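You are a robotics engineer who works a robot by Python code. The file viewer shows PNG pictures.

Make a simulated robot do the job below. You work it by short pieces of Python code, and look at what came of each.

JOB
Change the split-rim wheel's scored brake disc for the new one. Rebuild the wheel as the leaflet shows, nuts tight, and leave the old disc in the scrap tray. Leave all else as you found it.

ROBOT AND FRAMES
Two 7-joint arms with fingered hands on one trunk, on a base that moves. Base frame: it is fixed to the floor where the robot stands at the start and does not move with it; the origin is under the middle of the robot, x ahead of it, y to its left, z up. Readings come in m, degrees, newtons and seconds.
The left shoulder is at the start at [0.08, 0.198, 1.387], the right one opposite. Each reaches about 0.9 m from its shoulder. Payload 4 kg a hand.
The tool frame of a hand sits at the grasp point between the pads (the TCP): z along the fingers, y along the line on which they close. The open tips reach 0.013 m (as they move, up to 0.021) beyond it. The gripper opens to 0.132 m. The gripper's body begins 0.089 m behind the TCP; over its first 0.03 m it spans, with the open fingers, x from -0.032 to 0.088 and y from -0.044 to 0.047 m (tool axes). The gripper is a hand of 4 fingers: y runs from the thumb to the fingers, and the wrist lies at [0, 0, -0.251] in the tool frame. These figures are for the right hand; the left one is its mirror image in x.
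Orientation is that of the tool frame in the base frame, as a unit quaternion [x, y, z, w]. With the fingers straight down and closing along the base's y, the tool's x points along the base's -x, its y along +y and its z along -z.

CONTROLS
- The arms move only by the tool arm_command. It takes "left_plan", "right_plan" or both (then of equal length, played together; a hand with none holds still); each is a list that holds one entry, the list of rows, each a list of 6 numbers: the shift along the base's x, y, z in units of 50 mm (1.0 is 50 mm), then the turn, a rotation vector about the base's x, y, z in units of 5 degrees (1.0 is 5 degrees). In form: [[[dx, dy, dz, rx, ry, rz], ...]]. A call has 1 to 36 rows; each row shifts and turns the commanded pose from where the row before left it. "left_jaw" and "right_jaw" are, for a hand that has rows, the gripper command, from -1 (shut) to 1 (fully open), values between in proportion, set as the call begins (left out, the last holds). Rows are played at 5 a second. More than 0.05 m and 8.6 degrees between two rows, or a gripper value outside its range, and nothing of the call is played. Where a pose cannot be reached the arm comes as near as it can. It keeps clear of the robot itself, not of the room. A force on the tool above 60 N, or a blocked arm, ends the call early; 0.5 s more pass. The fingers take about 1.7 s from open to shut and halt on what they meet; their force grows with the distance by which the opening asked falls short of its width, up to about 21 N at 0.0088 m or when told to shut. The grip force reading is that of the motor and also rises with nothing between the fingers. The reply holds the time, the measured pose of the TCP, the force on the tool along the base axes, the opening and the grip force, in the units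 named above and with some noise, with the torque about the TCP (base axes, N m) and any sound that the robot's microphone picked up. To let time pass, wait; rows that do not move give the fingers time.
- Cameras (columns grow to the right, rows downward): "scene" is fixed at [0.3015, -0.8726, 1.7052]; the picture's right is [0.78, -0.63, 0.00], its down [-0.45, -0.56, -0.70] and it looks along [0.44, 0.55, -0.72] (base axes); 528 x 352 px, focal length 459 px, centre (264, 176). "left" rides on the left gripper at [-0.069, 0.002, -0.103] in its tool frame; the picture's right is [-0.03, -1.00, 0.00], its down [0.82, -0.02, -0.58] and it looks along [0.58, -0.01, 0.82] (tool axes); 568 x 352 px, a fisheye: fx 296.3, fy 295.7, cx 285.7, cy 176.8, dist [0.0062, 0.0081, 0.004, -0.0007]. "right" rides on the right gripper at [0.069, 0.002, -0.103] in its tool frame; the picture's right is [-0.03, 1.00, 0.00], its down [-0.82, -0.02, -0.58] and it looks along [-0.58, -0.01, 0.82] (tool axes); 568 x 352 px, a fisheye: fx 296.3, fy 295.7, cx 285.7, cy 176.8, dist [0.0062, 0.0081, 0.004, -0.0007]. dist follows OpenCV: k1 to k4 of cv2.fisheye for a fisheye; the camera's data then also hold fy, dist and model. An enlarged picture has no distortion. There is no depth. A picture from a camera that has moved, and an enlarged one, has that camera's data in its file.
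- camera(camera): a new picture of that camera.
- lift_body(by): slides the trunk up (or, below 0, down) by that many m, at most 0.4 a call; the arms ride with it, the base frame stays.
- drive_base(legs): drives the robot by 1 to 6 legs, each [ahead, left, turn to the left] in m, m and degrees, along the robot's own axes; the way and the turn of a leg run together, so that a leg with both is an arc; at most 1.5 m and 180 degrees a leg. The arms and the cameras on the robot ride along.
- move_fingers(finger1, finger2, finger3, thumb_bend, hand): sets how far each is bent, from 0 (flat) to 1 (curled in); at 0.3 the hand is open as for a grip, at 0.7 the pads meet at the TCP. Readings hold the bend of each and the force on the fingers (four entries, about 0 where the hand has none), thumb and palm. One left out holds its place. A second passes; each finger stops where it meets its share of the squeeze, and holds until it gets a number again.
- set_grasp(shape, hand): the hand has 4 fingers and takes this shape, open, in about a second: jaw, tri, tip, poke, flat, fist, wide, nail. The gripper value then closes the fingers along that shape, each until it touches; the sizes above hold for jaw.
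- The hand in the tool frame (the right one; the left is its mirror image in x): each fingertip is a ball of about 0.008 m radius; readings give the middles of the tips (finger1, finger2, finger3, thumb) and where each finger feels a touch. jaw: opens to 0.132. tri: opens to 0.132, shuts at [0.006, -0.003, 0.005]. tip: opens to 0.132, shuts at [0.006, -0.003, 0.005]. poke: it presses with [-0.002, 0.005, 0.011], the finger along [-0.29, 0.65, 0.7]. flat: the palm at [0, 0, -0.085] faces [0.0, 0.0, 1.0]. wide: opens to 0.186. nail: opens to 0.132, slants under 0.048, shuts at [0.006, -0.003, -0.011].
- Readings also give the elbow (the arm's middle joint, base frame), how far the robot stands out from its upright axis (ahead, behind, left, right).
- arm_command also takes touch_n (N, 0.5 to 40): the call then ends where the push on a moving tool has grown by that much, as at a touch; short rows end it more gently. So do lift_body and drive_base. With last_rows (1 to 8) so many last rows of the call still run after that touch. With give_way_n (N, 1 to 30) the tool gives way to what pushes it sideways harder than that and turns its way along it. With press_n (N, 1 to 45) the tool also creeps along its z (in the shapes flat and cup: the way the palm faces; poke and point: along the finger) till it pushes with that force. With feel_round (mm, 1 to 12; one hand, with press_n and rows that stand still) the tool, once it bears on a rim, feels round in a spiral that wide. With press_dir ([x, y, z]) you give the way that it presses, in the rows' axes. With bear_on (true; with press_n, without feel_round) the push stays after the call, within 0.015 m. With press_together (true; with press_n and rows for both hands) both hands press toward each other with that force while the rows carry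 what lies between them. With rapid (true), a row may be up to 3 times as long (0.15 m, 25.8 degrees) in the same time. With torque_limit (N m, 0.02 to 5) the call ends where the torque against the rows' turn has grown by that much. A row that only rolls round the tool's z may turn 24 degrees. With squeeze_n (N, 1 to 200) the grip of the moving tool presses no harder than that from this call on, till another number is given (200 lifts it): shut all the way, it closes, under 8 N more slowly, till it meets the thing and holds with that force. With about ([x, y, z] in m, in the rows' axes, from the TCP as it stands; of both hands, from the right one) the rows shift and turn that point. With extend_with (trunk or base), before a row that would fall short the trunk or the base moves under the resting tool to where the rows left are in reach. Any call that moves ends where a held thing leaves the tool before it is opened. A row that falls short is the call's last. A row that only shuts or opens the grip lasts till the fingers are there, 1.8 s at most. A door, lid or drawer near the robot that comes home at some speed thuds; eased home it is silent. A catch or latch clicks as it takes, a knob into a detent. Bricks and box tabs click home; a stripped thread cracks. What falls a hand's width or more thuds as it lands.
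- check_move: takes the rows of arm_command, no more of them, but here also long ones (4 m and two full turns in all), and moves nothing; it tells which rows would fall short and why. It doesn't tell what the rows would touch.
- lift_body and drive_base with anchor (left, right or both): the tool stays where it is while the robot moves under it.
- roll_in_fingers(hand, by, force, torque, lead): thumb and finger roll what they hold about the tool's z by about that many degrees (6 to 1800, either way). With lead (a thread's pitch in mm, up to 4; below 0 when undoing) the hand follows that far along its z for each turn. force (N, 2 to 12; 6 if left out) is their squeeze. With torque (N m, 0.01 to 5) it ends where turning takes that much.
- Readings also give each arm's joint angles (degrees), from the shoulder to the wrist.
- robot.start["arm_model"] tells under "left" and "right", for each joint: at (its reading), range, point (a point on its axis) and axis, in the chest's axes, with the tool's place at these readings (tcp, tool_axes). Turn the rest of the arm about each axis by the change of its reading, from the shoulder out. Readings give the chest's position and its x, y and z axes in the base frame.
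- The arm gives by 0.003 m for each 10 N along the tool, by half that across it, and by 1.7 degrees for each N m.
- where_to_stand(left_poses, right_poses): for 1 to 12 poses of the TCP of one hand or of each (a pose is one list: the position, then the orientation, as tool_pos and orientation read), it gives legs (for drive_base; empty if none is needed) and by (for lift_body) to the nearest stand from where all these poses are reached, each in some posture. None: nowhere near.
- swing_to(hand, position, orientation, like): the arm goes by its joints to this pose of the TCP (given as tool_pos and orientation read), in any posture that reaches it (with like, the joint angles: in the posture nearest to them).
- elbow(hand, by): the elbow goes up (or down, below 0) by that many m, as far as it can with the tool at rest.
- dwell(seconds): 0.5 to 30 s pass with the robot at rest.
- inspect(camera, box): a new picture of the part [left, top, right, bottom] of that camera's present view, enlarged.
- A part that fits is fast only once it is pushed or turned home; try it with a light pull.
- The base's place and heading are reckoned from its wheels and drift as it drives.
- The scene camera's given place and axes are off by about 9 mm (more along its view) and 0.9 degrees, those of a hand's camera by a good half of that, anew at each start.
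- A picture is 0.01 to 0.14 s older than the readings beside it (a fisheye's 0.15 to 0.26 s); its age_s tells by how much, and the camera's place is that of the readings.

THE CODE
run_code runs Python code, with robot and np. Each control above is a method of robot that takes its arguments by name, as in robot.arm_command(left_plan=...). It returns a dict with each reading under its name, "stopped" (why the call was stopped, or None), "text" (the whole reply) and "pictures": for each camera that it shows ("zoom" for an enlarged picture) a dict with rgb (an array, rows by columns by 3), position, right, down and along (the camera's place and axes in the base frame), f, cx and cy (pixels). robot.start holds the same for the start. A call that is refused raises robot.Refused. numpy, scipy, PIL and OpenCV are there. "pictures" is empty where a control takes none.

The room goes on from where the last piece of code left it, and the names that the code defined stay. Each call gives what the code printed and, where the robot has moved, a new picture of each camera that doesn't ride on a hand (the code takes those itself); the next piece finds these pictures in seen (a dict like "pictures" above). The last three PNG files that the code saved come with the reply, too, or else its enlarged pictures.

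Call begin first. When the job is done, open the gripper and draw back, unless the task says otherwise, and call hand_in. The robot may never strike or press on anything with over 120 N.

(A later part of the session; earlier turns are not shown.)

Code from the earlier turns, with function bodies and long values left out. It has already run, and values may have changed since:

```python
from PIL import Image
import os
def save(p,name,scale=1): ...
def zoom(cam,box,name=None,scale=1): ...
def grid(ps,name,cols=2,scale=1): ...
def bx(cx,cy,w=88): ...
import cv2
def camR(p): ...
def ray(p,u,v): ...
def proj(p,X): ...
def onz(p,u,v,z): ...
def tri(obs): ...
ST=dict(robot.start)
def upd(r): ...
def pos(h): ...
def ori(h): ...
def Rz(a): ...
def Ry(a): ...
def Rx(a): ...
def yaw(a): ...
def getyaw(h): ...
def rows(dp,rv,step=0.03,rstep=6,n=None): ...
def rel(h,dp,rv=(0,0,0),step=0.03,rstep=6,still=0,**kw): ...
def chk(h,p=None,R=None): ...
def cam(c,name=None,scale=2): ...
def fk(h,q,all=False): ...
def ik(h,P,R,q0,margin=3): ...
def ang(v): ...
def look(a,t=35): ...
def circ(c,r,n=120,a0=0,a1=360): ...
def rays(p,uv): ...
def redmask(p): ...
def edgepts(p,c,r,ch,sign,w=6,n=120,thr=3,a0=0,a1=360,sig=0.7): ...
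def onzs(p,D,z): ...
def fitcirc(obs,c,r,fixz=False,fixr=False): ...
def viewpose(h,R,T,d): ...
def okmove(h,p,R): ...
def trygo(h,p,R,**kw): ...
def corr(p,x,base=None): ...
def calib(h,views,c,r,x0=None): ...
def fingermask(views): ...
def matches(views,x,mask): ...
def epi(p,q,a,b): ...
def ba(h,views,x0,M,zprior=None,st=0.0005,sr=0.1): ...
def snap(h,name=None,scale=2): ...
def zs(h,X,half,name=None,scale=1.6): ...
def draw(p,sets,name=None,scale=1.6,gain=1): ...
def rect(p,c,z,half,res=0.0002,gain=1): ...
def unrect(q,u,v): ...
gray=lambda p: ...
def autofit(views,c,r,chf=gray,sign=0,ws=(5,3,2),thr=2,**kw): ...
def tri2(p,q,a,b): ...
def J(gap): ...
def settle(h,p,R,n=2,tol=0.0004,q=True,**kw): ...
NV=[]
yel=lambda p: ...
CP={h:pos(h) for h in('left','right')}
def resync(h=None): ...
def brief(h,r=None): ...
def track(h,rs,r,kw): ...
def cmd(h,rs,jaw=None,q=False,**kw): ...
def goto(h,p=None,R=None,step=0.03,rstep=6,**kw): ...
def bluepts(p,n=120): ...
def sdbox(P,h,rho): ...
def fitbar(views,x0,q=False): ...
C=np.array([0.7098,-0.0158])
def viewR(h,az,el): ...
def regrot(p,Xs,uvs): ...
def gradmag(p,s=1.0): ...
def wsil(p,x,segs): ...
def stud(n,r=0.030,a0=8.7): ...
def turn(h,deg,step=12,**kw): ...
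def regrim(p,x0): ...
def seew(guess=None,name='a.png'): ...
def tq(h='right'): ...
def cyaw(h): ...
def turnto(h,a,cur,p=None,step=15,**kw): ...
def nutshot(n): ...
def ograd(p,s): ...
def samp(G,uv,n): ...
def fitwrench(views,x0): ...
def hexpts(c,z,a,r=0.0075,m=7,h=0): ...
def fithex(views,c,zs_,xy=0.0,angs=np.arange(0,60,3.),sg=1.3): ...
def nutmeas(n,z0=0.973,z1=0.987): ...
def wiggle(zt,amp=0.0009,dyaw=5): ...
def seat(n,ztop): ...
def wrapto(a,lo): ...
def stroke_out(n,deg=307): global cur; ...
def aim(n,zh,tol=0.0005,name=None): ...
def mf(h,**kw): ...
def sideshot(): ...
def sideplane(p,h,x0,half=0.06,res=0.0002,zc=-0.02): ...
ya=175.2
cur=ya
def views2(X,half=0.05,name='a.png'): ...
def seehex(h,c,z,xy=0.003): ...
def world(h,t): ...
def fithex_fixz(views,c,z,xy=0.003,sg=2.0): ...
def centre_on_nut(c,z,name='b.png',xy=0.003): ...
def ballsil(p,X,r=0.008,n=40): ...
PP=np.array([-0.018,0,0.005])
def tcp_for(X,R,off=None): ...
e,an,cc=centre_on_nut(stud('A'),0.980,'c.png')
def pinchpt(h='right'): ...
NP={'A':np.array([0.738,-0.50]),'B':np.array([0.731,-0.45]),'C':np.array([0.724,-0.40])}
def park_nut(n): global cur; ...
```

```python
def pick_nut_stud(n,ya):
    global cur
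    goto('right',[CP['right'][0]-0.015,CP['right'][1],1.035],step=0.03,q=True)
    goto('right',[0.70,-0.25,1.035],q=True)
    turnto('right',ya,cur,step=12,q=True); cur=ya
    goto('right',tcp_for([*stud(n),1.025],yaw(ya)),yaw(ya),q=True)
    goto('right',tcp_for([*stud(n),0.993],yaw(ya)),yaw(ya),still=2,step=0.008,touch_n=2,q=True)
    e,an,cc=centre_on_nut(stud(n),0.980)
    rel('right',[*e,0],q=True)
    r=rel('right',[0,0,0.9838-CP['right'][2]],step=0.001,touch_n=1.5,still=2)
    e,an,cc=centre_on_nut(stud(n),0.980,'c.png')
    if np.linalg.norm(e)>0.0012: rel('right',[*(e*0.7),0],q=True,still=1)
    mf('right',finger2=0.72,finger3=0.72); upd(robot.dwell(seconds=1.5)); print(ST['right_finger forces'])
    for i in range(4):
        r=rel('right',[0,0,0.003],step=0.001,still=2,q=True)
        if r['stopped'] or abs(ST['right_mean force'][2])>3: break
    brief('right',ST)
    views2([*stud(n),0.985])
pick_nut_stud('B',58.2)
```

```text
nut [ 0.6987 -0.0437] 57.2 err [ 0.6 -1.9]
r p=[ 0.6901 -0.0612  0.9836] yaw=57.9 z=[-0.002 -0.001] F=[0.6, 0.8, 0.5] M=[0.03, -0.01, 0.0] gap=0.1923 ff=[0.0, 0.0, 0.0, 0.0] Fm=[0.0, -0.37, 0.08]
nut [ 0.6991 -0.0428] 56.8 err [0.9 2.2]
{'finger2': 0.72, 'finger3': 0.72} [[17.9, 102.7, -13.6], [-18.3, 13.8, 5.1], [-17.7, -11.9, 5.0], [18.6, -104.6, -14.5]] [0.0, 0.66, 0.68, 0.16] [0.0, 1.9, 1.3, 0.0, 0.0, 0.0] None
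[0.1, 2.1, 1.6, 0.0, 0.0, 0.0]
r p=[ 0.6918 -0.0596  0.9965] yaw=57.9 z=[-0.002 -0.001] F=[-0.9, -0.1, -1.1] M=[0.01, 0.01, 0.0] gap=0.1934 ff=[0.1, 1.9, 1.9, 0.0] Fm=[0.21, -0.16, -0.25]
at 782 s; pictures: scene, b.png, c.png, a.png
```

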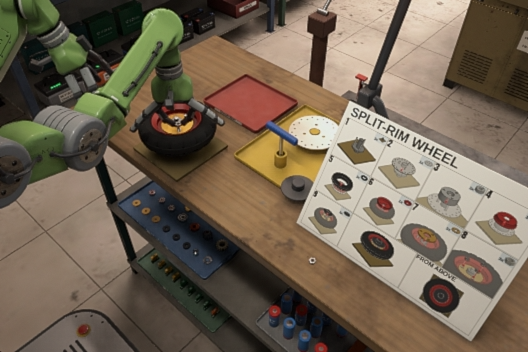

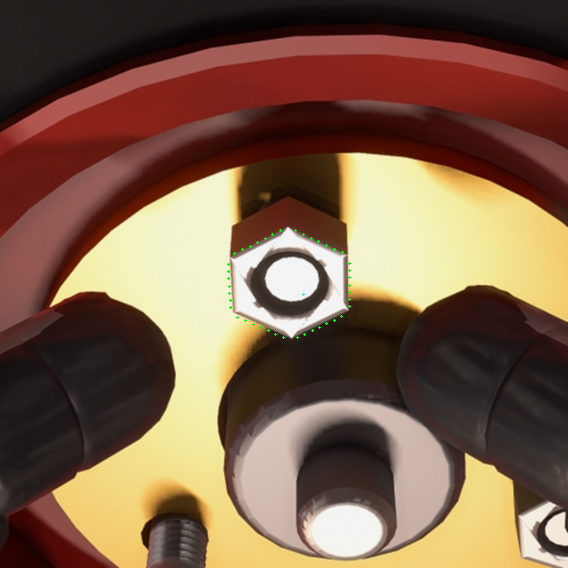

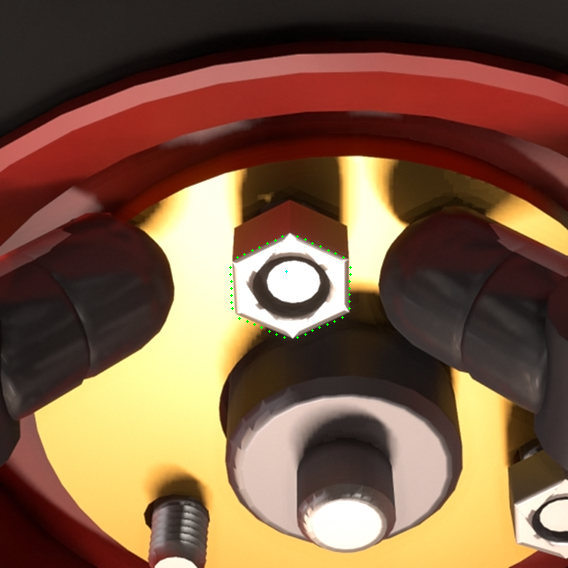

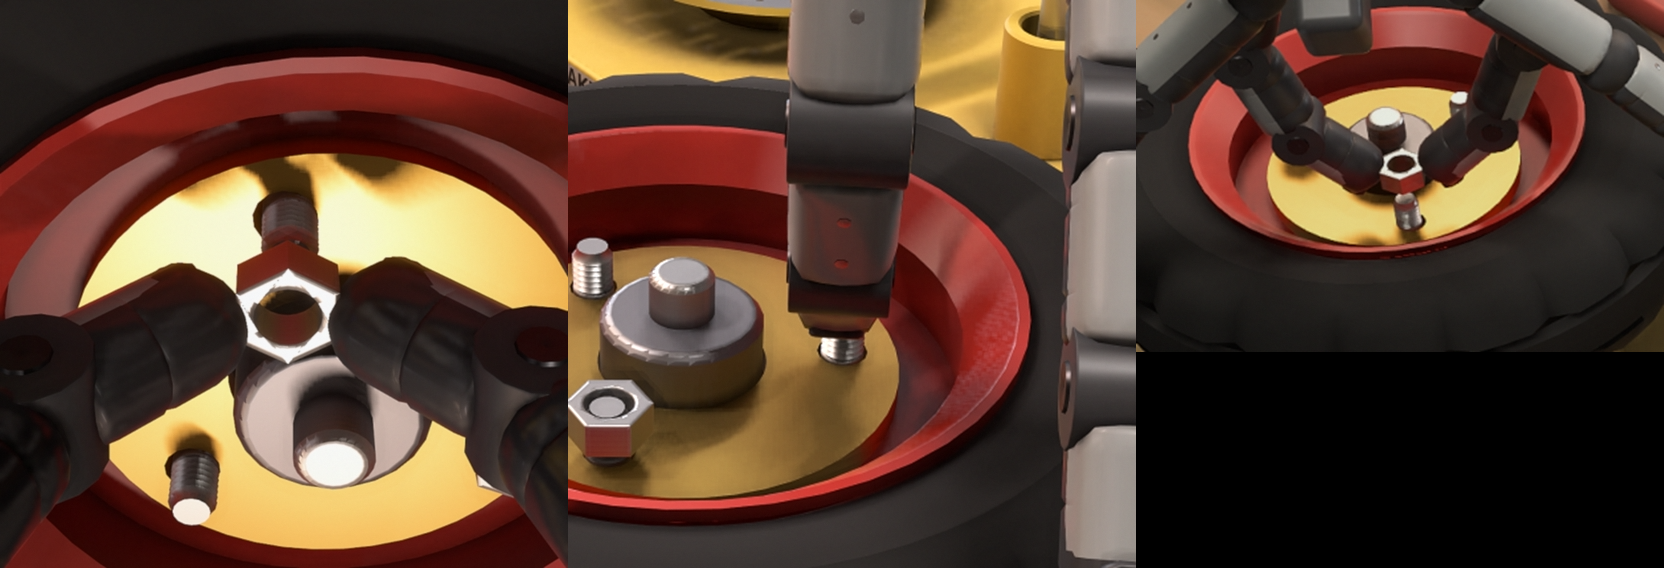

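```python
park_nut('B'); os.replace('a.png','d.png'); Image.open('d.png').save('e.png')
pick_nut_stud('C',123.1)
Image.open('d.png').save('b.png')
```

```text
r p=[ 0.7153 -0.4514  0.9062] yaw=8.8 z=[ 0.    -0.002] F=[0.2, -0.2, -0.4] M=[0.01, 0.0, -0.01] gap=0.1934 ff=[0.1, 1.8, 1.8, 0.0]
r p=[ 0.7137 -0.4515  0.895 ] yaw=8.8 z=[ 0.002 -0.002] F=[0.1, 0.1, 0.9] M=[0.04, 0.0, 0.0] gap=0.1934 ff=[0.0, 1.7, 1.5, 0.0] | stopped in row 14 (right hand): the force on the tool changed by as much as was asked
{'finger2': 0.63, 'finger3': 0.63} [[17.9, 102.7, -13.6], [-17.9, 18.4, 5.3], [-17.8, -19.2, 4.6], [18.6, -104.6, -14.5]] [0.0, 0.63, 0.64, 0.15] [0.0, 0.0, 0.0, 0.0, 0.0, 0.0] None
[0.1, 0.0, 0.1, 0.0, 0.1, 0.0]
nut [0.6902 0.006 ] 3.1 err [1.6 0.1]
r p=[ 0.7015 -0.0081  0.9832] yaw=123.3 z=[-0.004 -0.003] F=[0.0, -0.2, -0.5] M=[0.02, 0.02, 0.02] gap=0.1925 ff=[0.0, 0.0, 0.0, 0.0] Fm=[0.26, 0.28, -0.01]
nut [0.6907 0.0065] 3.9 err [0.  0.2]
{'finger2': 0.72, 'finger3': 0.72} [[17.9, 102.7, -13.6], [-18.7, 13.8, 4.9], [-18.3, -12.3, 5.6], [18.7, -104.3, -13.7]] [0.0, 0.67, 0.67, 0.16] [0.1, 1.7, 1.8, 0.1, 0.0, 0.0] None
[0.0, 2.0, 2.3, 0.1, 0.0, 0.0]
r p=[ 0.7026 -0.0081  0.9946] yaw=123.3 z=[-0.004 -0.003] F=[0.4, -0.4, 0.5] M=[0.04, -0.04, -0.01] gap=0.1931 ff=[0.0, 2.2, 2.1, 0.0] Fm=[0.28, -0.03, -0.08]
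at 823 s; pictures: scene, c.png, a.png, b.png
```

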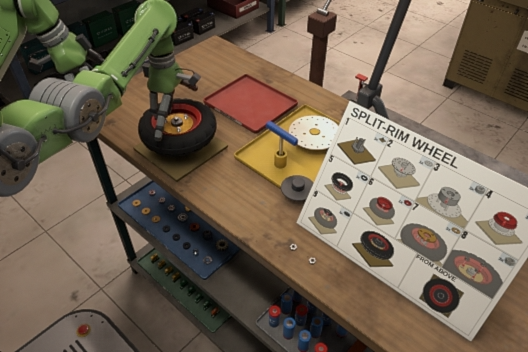

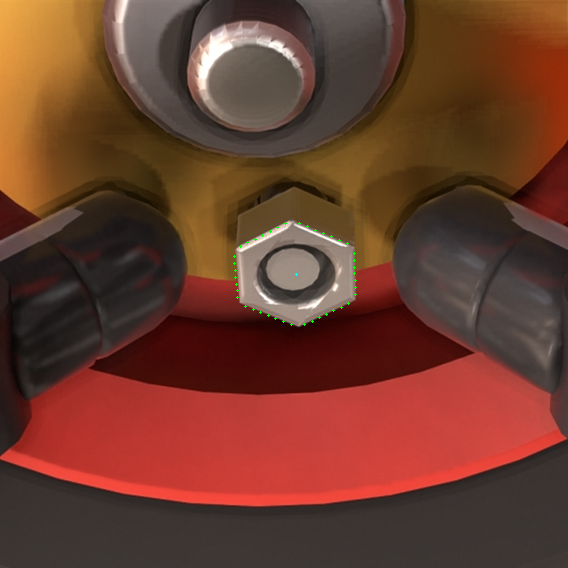

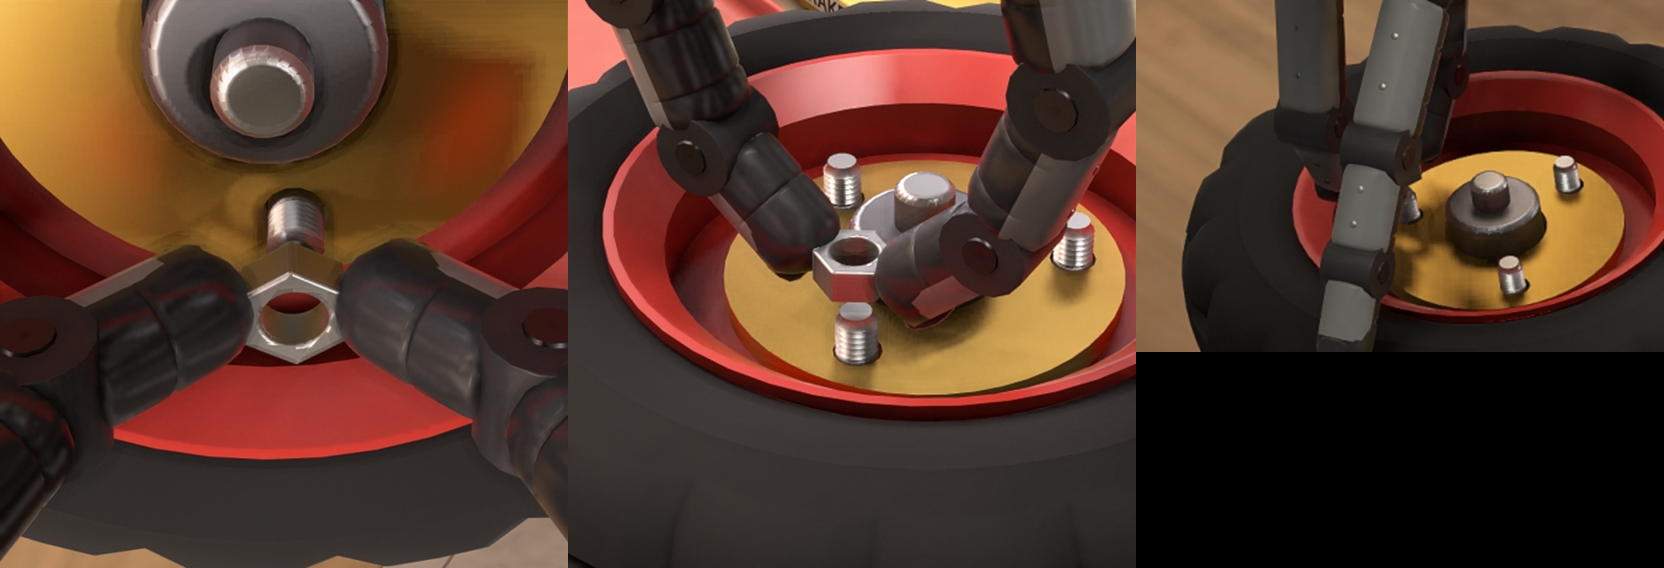

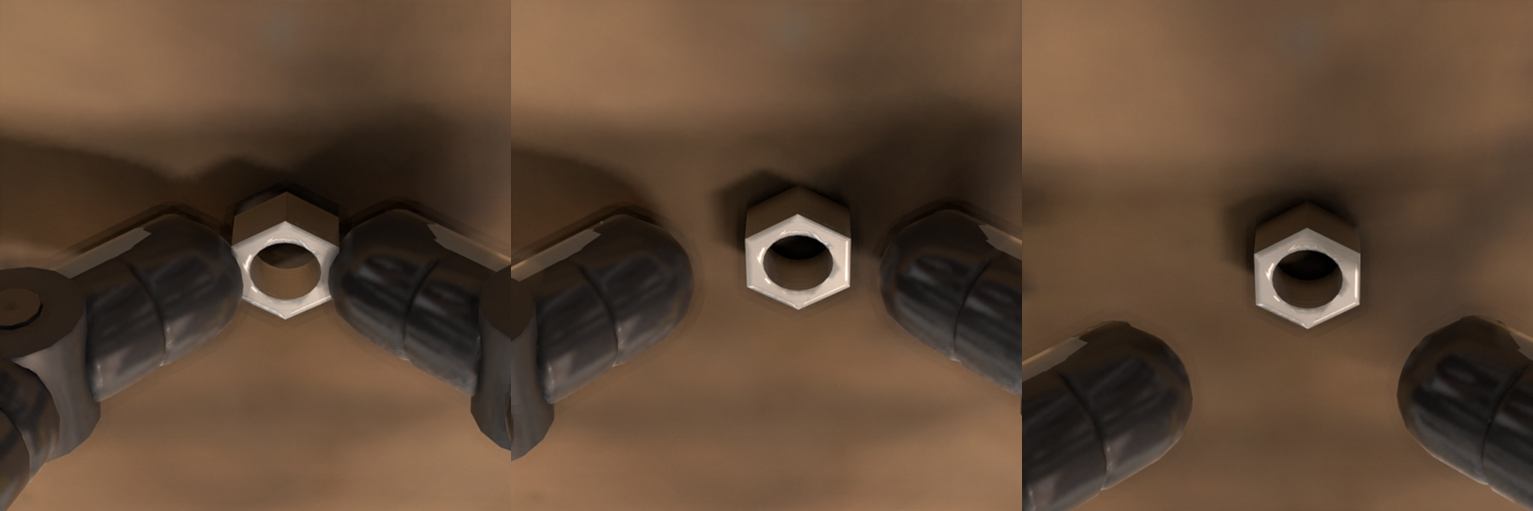

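```python
park_nut('C'); Image.open('a.png').save('c.png')
goto('right',[0.70,-0.40,1.03],q=True)
L1=zs('left',[*C,0.975],0.075)
Rl2=viewR('left',-40,12); p=viewpose('left',Rl2,[*C,0.97],0.29); print(p)
if trygo('left',p,Rl2,still=3):
    L2=zs('left',[*C,0.95],0.11); L3=zs('left',[*C,0.98],0.07)
    for x,nm in((L2,'a.png'),(L3,'b.png')):
        Image.fromarray(np.clip((x['rgb'][::-1,::-1]/255.)**0.7*255,0,255).astype(np.uint8)).resize((1000,1000),Image.LANCZOS).save(nm)
```

```text
r p=[ 0.7079 -0.4023  0.9035] yaw=8.7 z=[0.002 0.   ] F=[-0.6, 0.4, 0.7] M=[0.05, -0.02, -0.01] gap=0.1931 ff=[0.0, 2.1, 2.1, 0.0]
r p=[ 0.7066 -0.4007  0.8942] yaw=8.8 z=[ 0.004 -0.002] F=[0.1, -0.3, 0.6] M=[0.0, 0.0, -0.01] gap=0.1931 ff=[0.1, 2.1, 2.2, 0.0] | stopped in row 13 (right hand): the force on the tool changed by as much as was asked
{'finger2': 0.63, 'finger3': 0.63} [[17.9, 102.7, -13.6], [-17.8, 18.8, 5.3], [-17.8, -19.2, 4.5], [19.1, -105.6, -14.1]] [0.0, 0.63, 0.63, 0.15] [0.0, 0.1, 0.0, 0.1, 0.1, 0.0] None
[0.0, 0.1, 0.0, 0.0, 0.0, 0.0]
[0.5836 0.0874 1.0011]
SKIP [0.584 0.087 1.001] left hand would fall short: row 4, 5 (row 4: joint 5 at its end (1 is at the shoulder); short by 0.015 m and 4.0 degrees; another posture of the arm reaches the last pose; with extend_with the robot looks for a place from which the rows are in reach)
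at 844 s; pictures: scene, a.png, c.png
```

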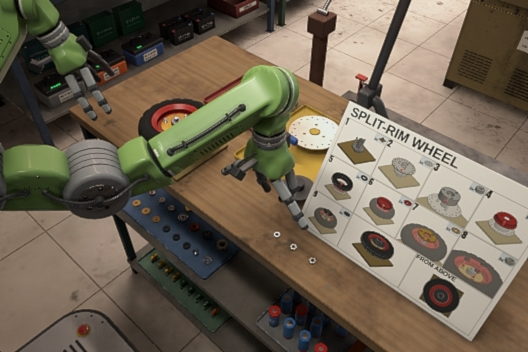

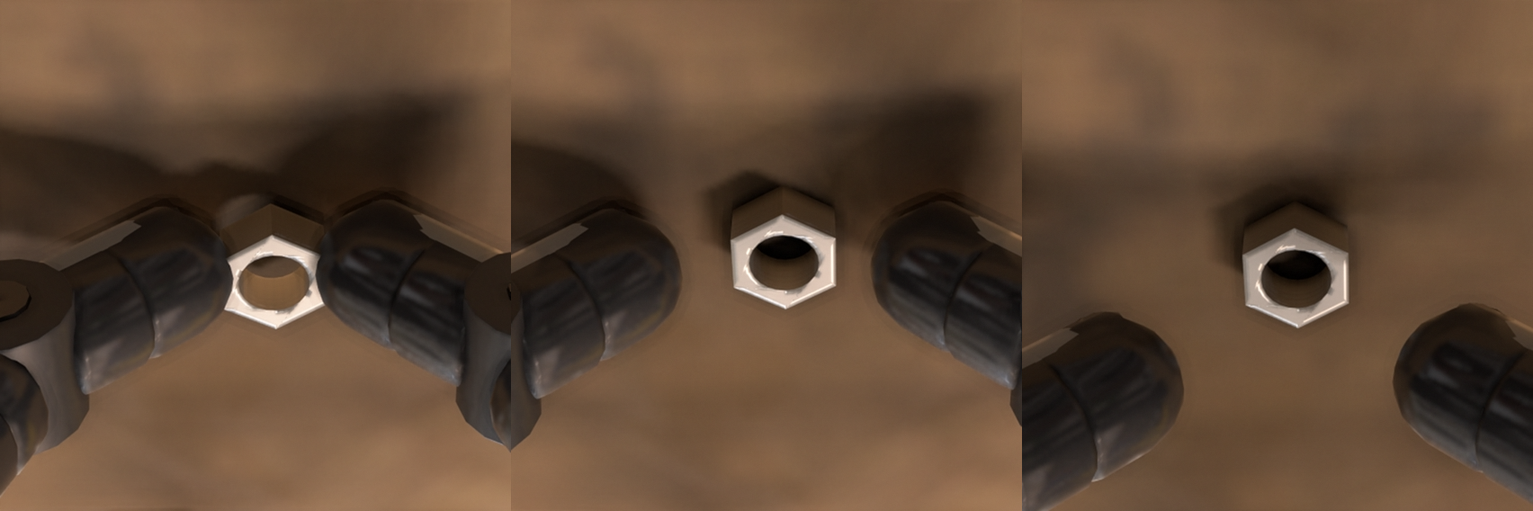

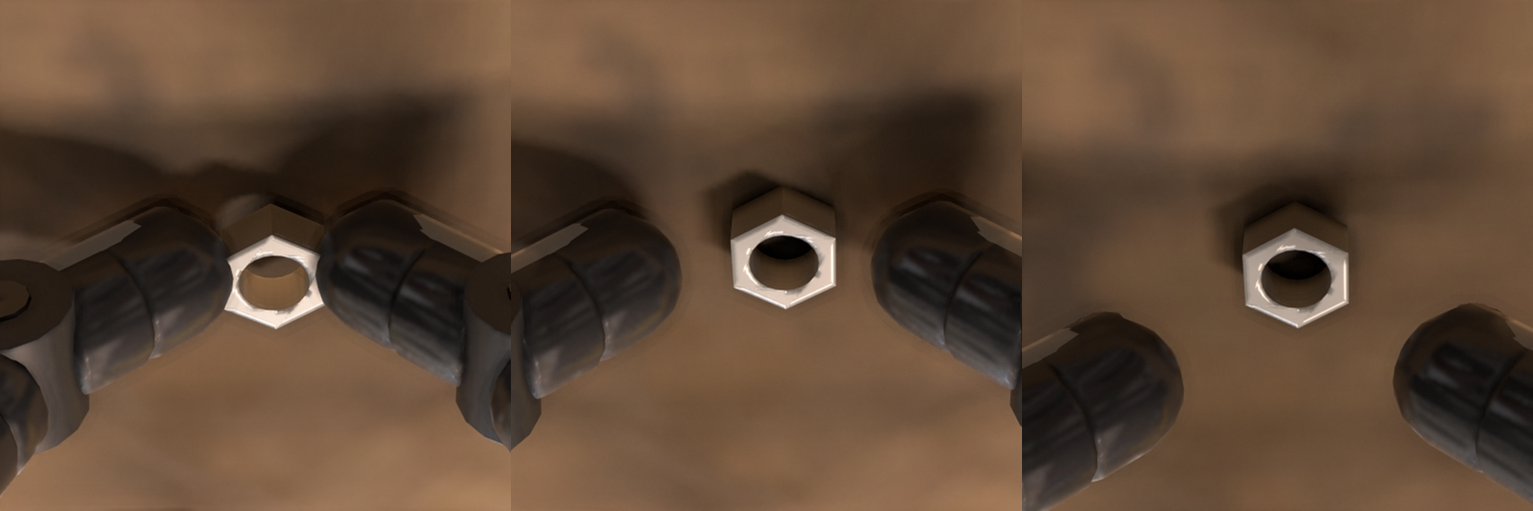

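```python
def flip(x,name,g=0.7,size=1000):
    Image.fromarray(np.clip((x['rgb'][::-1,::-1]/255.)**g*255,0,255).astype(np.uint8)).resize((size,size),Image.LANCZOS).save(name)
for az,el,d in [(-25,10,0.29),(-15,10,0.28),(-15,15,0.28)]:
    Rl2=viewR('left',az,el); p=viewpose('left',Rl2,[*C,0.97],d); print(p)
    if trygo('left',p,Rl2,still=3): break
L2=zs('left',[*C,0.95],0.11); L3=zs('left',[*C,0.98],0.07)
flip(L2,'a.png');flip(L3,'b.png')
```

```text
[0.5603 0.0517 0.9954]
SKIP [0.56  0.052 0.995] left hand would fall short: row 3, 4 (row 3: joint 5 at its end (1 is at the shoulder); short by 0.006 m and 1.0 degrees; another posture of the arm reaches the last pose; with extend_with the robot looks for a place from which the rows are in reach)
[0.5604 0.0222 0.9937]
l p=[0.56   0.0241 0.9963] yaw=165.2 z=[ 0.679 -0.176] F=[-0.5, 0.2, 0.4] M=[0.0, 0.0, 0.02] gap=0.132 ff=[0.1, 0.0, 0.0, 0.1] Fm=[0.47, -0.06, 0.21]
at 847 s; pictures: scene, a.png, b.png
```

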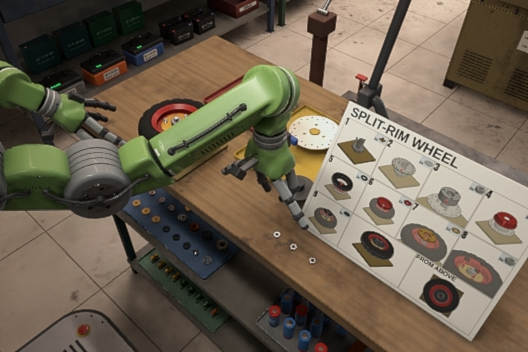

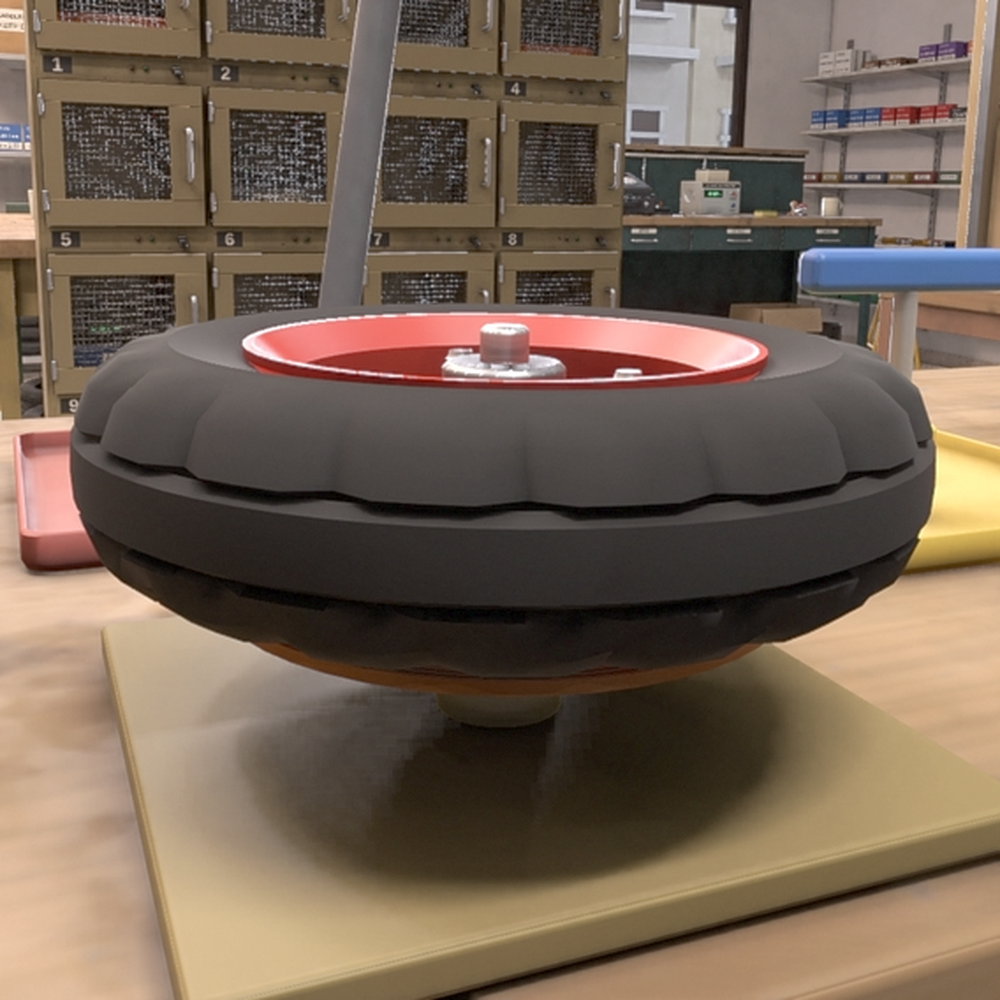

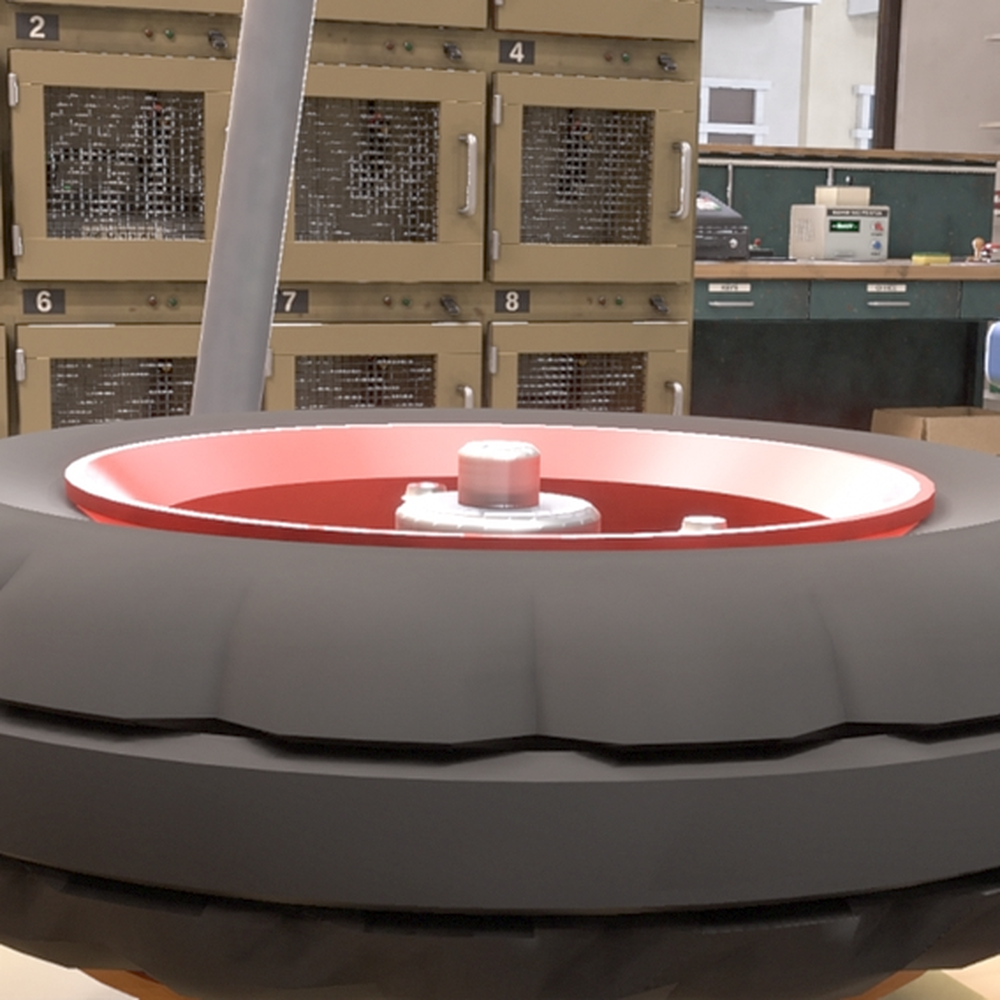

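```python
red=lambda p:p['rgb'][...,0].astype(float)
print('wall top',autofit(NV,[0.71,-0.0164,0.977],0.049,red,0,ws=(14,8,5),thr=1.5))
print('rim',autofit(NV,[0.71,-0.0164,0.984],0.062,redmask,-1,ws=(14,8,5)))
def vplane(p,c,half=0.11,z0=0.88,z1=1.0,res=0.0002):
    d=np.array(c[:2])-p['position'][:2]; d/=np.linalg.norm(d); t=np.array([d[1],-d[0]])
    s=np.arange(-half,half,res)+res/2; zz=np.arange(z1,z0,-res)-res/2
    Zg,Sg=np.meshgrid(zz,s,indexing='ij'); P=np.stack([c[0]+Sg*t[0],c[1]+Sg*t[1],Zg],-1).reshape(-1,3)
    uv=(proj(p,P)-.5).astype(np.float32)
    im=cv2.remap(p['rgb'].astype(np.uint8),uv[:,0].reshape(Zg.shape),uv[:,1].reshape(Zg.shape),cv2.INTER_CUBIC)
    im=np.clip((im/255.)**0.7*255,0,255).astype(np.uint8)
    for z in np.arange(np.ceil(z0*100)/100,z1,0.01):
        v=int((z1-z)/res); cv2.line(im,(0,v),(im.shape[1],v),(0,160,0),1); cv2.putText(im,'%.2f'%z,(2,v-2),0,0.45,(0,255,255),1)
    for x in np.arange(-0.1,0.101,0.01):
        u=int((x+half)/res); cv2.line(im,(u,0),(u,im.shape[0]),(0,160,0),1); cv2.putText(im,'%d'%round(x*1000),(u+2,12),0,0.4,(0,255,255),1)
    return {'rgb':im}
save(vplane(L2,C,res=0.00016),'a.png')
draw(NV[0],[circ([0.71,-0.0164,0.977],0.049),circ([0.71,-0.0164,0.9635],0.049),circ([0.71,-0.0164,0.9635],0.04)],'b.png')
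```

```text
wall top (array([ 0.7102, -0.0167,  0.9781]), np.float64(0.04922179549594014), 0.1481926563425759)
rim (array([ 0.7101, -0.0169,  0.9854]), np.float64(0.05999376165049335), 0.28318120755574383)
at 847 s; pictures: a.png, b.png
```

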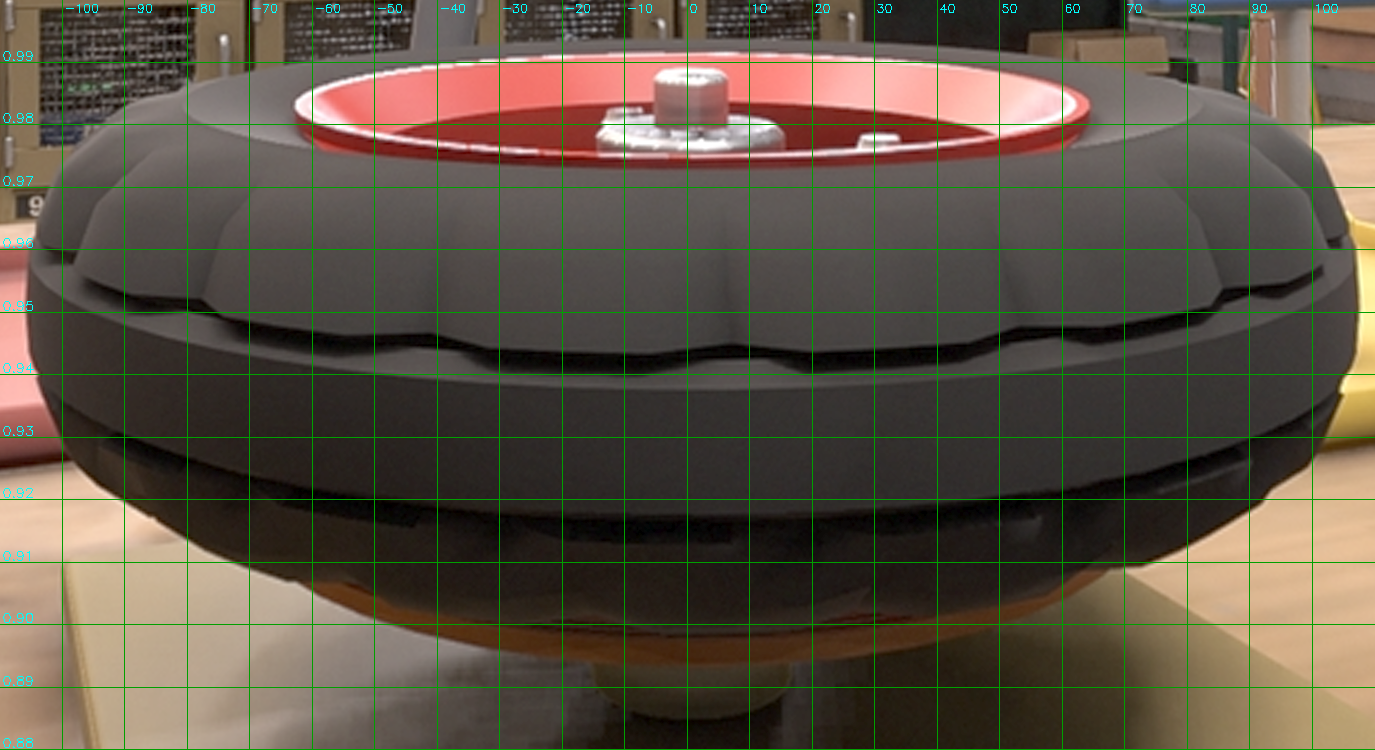

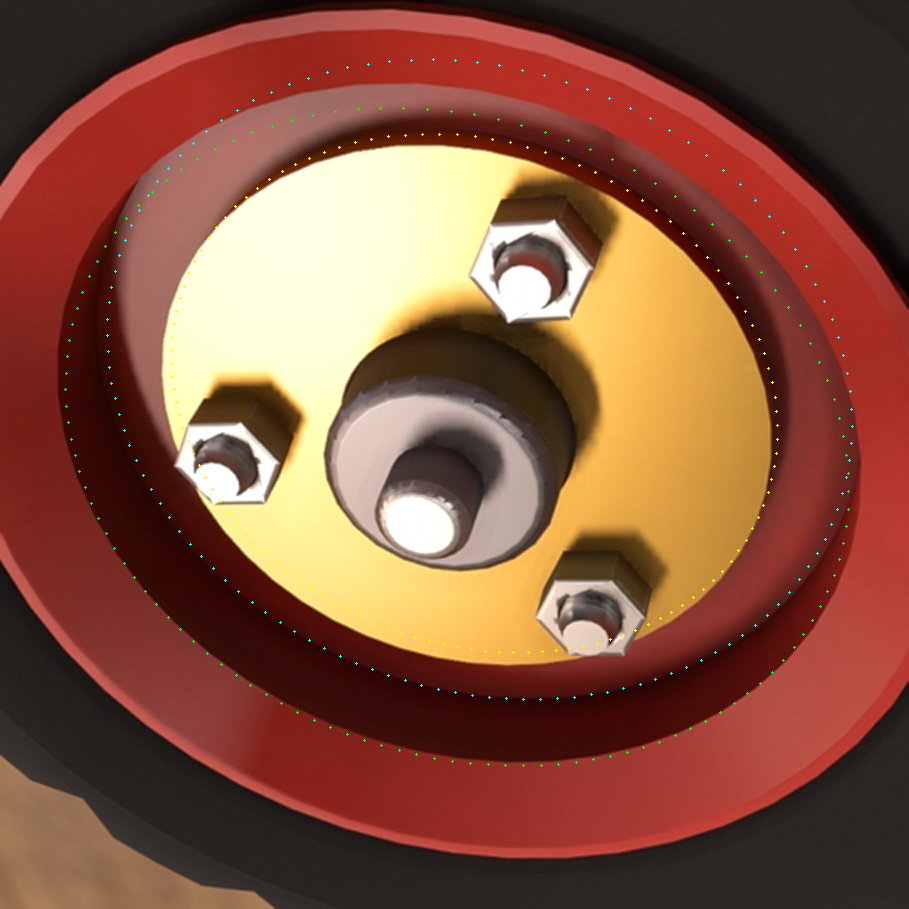

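```python
upd(robot.set_grasp(shape='jaw',hand='right')); cmd('right',[[0]*6]*2,jaw=1,squeeze_n=200,q=True)
trygo('right',[0.58,-0.40,1.04],yaw(8.6),q=True)
rel('left',[-0.02,0,0.05],q=True)
def radial(az,r): return np.array([np.cos(np.radians(az)),np.sin(np.radians(az))])*r
RG=Rz(8.7)*Ry(-15)*yaw(270)
print(RG.as_matrix())
# middle between the tips
def gripT(c,dz=0): return np.r_[np.array(c[:2])+radial(188.7,0.0717),0.9695+dz]-RG.apply([0,0,0.005])
print(gripT(C))
trygo('left',[0.58,0.0,1.06],Rz(8.7)*Ry(-20)*yaw(200),q=True,jaw=J(0.07)); print(ST['left_joint angles'])
chk('left',gripT(C,0.06),RG)
```

```text
[[-0.1513  0.9548  0.2558]
 [ 0.9885  0.1461  0.0391]
 [ 0.      0.2588 -0.9659]]
[ 0.6376 -0.0268  0.9743]
[-33.1, -13.2, 34.3, 109.6, 106.9, 149.3, 75.6]
every row is in reach
left fingertips at the last pose, as now bent (base frame): [[0.681, -0.039, 1.042], [0.675, -0.004, 1.042], [0.593, -0.016, 1.02], [0.598, -0.052, 1.02]]
at 854 s; pictures: scene
```

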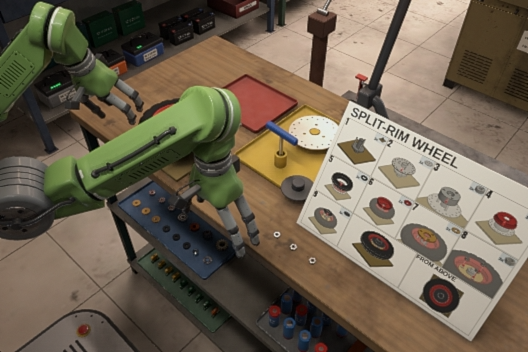

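```python
Rr=viewR('right',95,22); pr_=viewpose('right',Rr,[0.68,-0.02,0.97],0.33); print(pr_)
trygo('right',pr_,Rr,q=True)
goto('left',gripT(C,0.06),RG,q=True); print(ST['left_joint angles'])
goto('left',gripT(C,0.025),RG,step=0.01,still=2)
def two(X,hl=0.08,hr=0.12,name='a.png',g=0.75):
    a=zs('left',X,hl); b=zs('right',X,hr)
    out=[{'rgb':np.clip((x['rgb'][::-1,::-1]/255.)**g*255,0,255).astype(np.uint8)} for x in(a,b)]
    grid(out,name,scale=1.3); return a,b
two([0.67,-0.02,0.98]);
```

```text
[ 0.6941 -0.2118  1.0438]
[-31.8, 9.8, 12.7, 104.9, 108.1, 151.7, 144.3]
l p=[ 0.6367 -0.027   1.0008] yaw=-81.3 z=[0.256 0.039] F=[-0.6, 0.4, -0.7] M=[0.0, 0.0, 0.01] gap=0.0702 ff=[0.0, 0.1, 0.0, 0.0] Fm=[0.12, 0.03, -0.2]
at 863 s; pictures: scene, a.png
```

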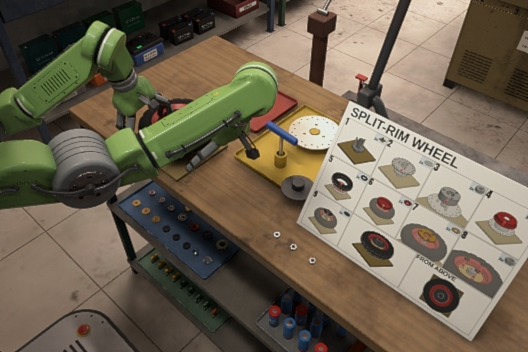

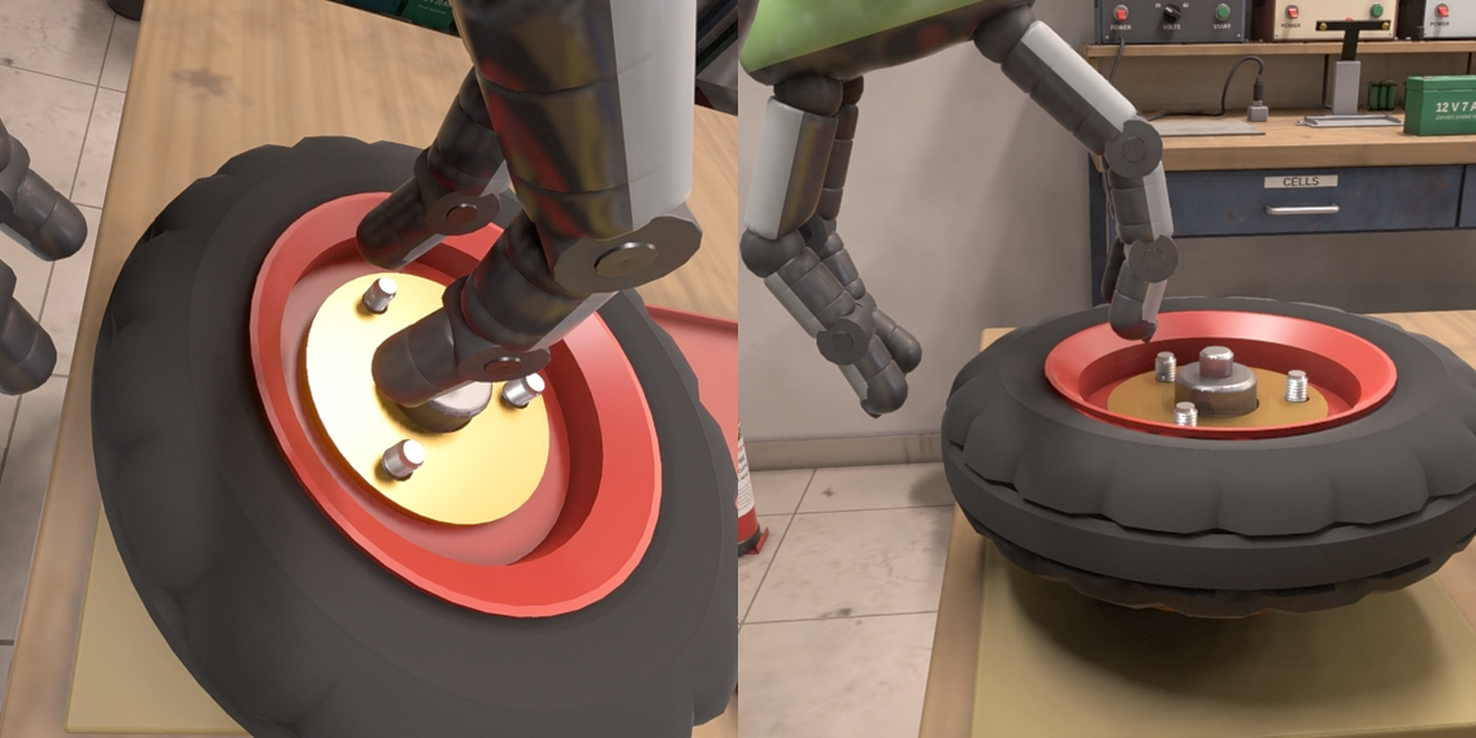

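```python
r=rel('left',[0,0,-0.03],step=0.002,touch_n=2)
print(CP['left']-gripT(C))
rel('left',[0,0,0.002],q=True,still=1)
r=cmd('left',[[0]*6]*8,jaw=-1,squeeze_n=200); print(ST['left_fingertips'])
print([np.round(world('left',t),4) for t in ST['left_fingertips']])
two([0.67,-0.02,0.98]);
```

```text
l p=[ 0.636  -0.0252  0.9722] yaw=-81.3 z=[0.256 0.039] F=[-0.1, 0.6, 0.2] M=[0.01, -0.01, -0.01] gap=0.0702 ff=[0.0, 0.0, 0.0, 0.0]
[-0.0003  0.0002 -0.0045]
l p=[ 0.6361 -0.0273  0.9733] yaw=-81.4 z=[0.248 0.038] F=[-0.5, -0.8, 0.4] M=[-0.04, 0.27, -0.06] gap=0.0459 ff=[19.1, 18.4, 18.3, 18.6] Fm=[-0.18, -0.58, 0.17]
[[-0.0184, 0.031, 0.005], [0.018, 0.0323, 0.0052], [0.0175, -0.03, 0.0049], [-0.0189, -0.0295, 0.0049]]
[array([ 0.6698, -0.0408,  0.9762]), array([ 0.6656, -0.0046,  0.9764]), array([ 0.606 , -0.0141,  0.9611]), array([ 0.6119, -0.0501,  0.9612])]
at 871 s; pictures: scene, a.png
```

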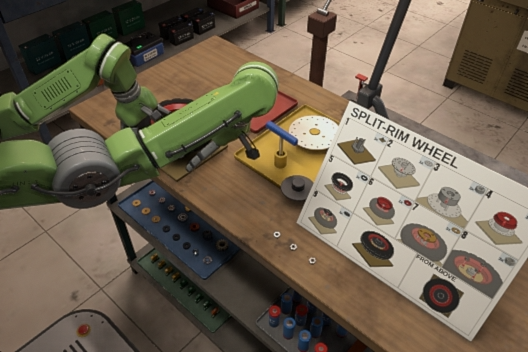

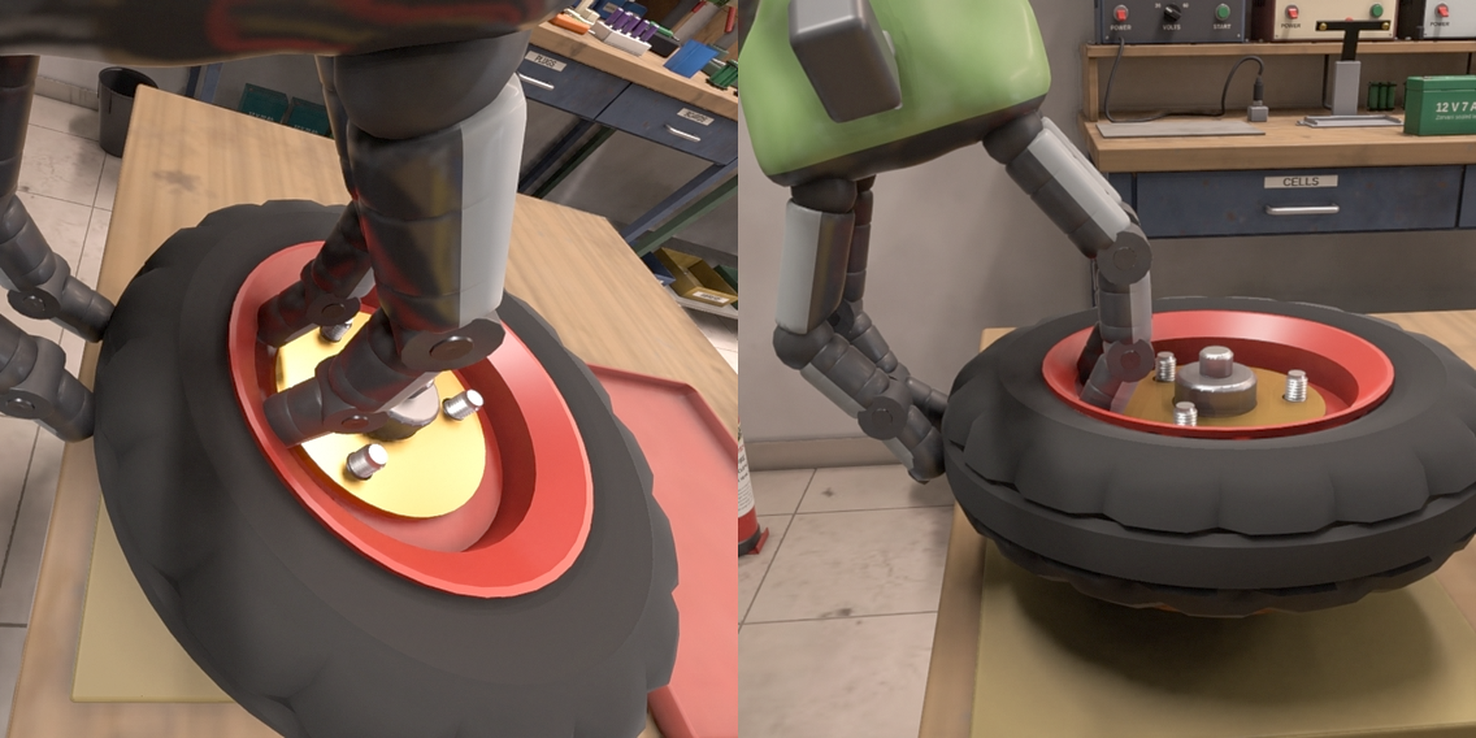

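```python
resync('left')
for i in range(5):
    r=rel('left',[0,0,0.0025],step=0.00125,still=2)
    if r['stopped'] or abs(ST['left_mean force'][2])>10: break
print(ST['left_fingertips'])
two([0.69,-0.02,0.98]);
```

```text
l p=[ 0.6376 -0.0258  0.9739] yaw=-81.2 z=[0.245 0.036] F=[-1.5, -0.6, -5.1] M=[-0.04, 0.39, -0.06] gap=0.0459 ff=[19.7, 19.3, 19.1, 19.7] Fm=[-1.12, -0.54, -4.54]
l p=[ 0.6372 -0.0258  0.9741] yaw=-81.4 z=[0.241 0.036] F=[-0.7, -1.2, -8.1] M=[-0.15, 0.55, -0.05] gap=0.0459 ff=[20.6, 20.7, 19.1, 19.5] Fm=[0.05, -0.63, -7.1]
l p=[ 0.6356 -0.0267  0.9773] yaw=-81.3 z=[0.238 0.036] F=[0.5, -0.8, -8.9] M=[-0.12, 0.61, -0.05] gap=0.0458 ff=[20.9, 20.5, 19.2, 19.4] Fm=[-0.06, -0.71, -9.0]
l p=[ 0.6366 -0.0273  0.9799] yaw=-81.3 z=[0.238 0.036] F=[0.3, 0.0, -8.8] M=[-0.12, 0.7, -0.02] gap=0.0458 ff=[20.9, 19.7, 19.4, 19.4] Fm=[-0.18, -0.06, -9.26]
l p=[ 0.6375 -0.0259  0.9805] yaw=-81.3 z=[0.237 0.035] F=[-2.0, -0.1, -8.7] M=[-0.09, 0.7, -0.02] gap=0.0458 ff=[20.3, 18.9, 19.9, 20.1] Fm=[-1.21, -0.04, -9.8]
[[-0.0184, 0.031, 0.005], [0.0186, 0.0304, 0.0054], [0.0175, -0.03, 0.0049], [-0.0189, -0.0295, 0.0049]]
at 875 s; pictures: scene, a.png
```

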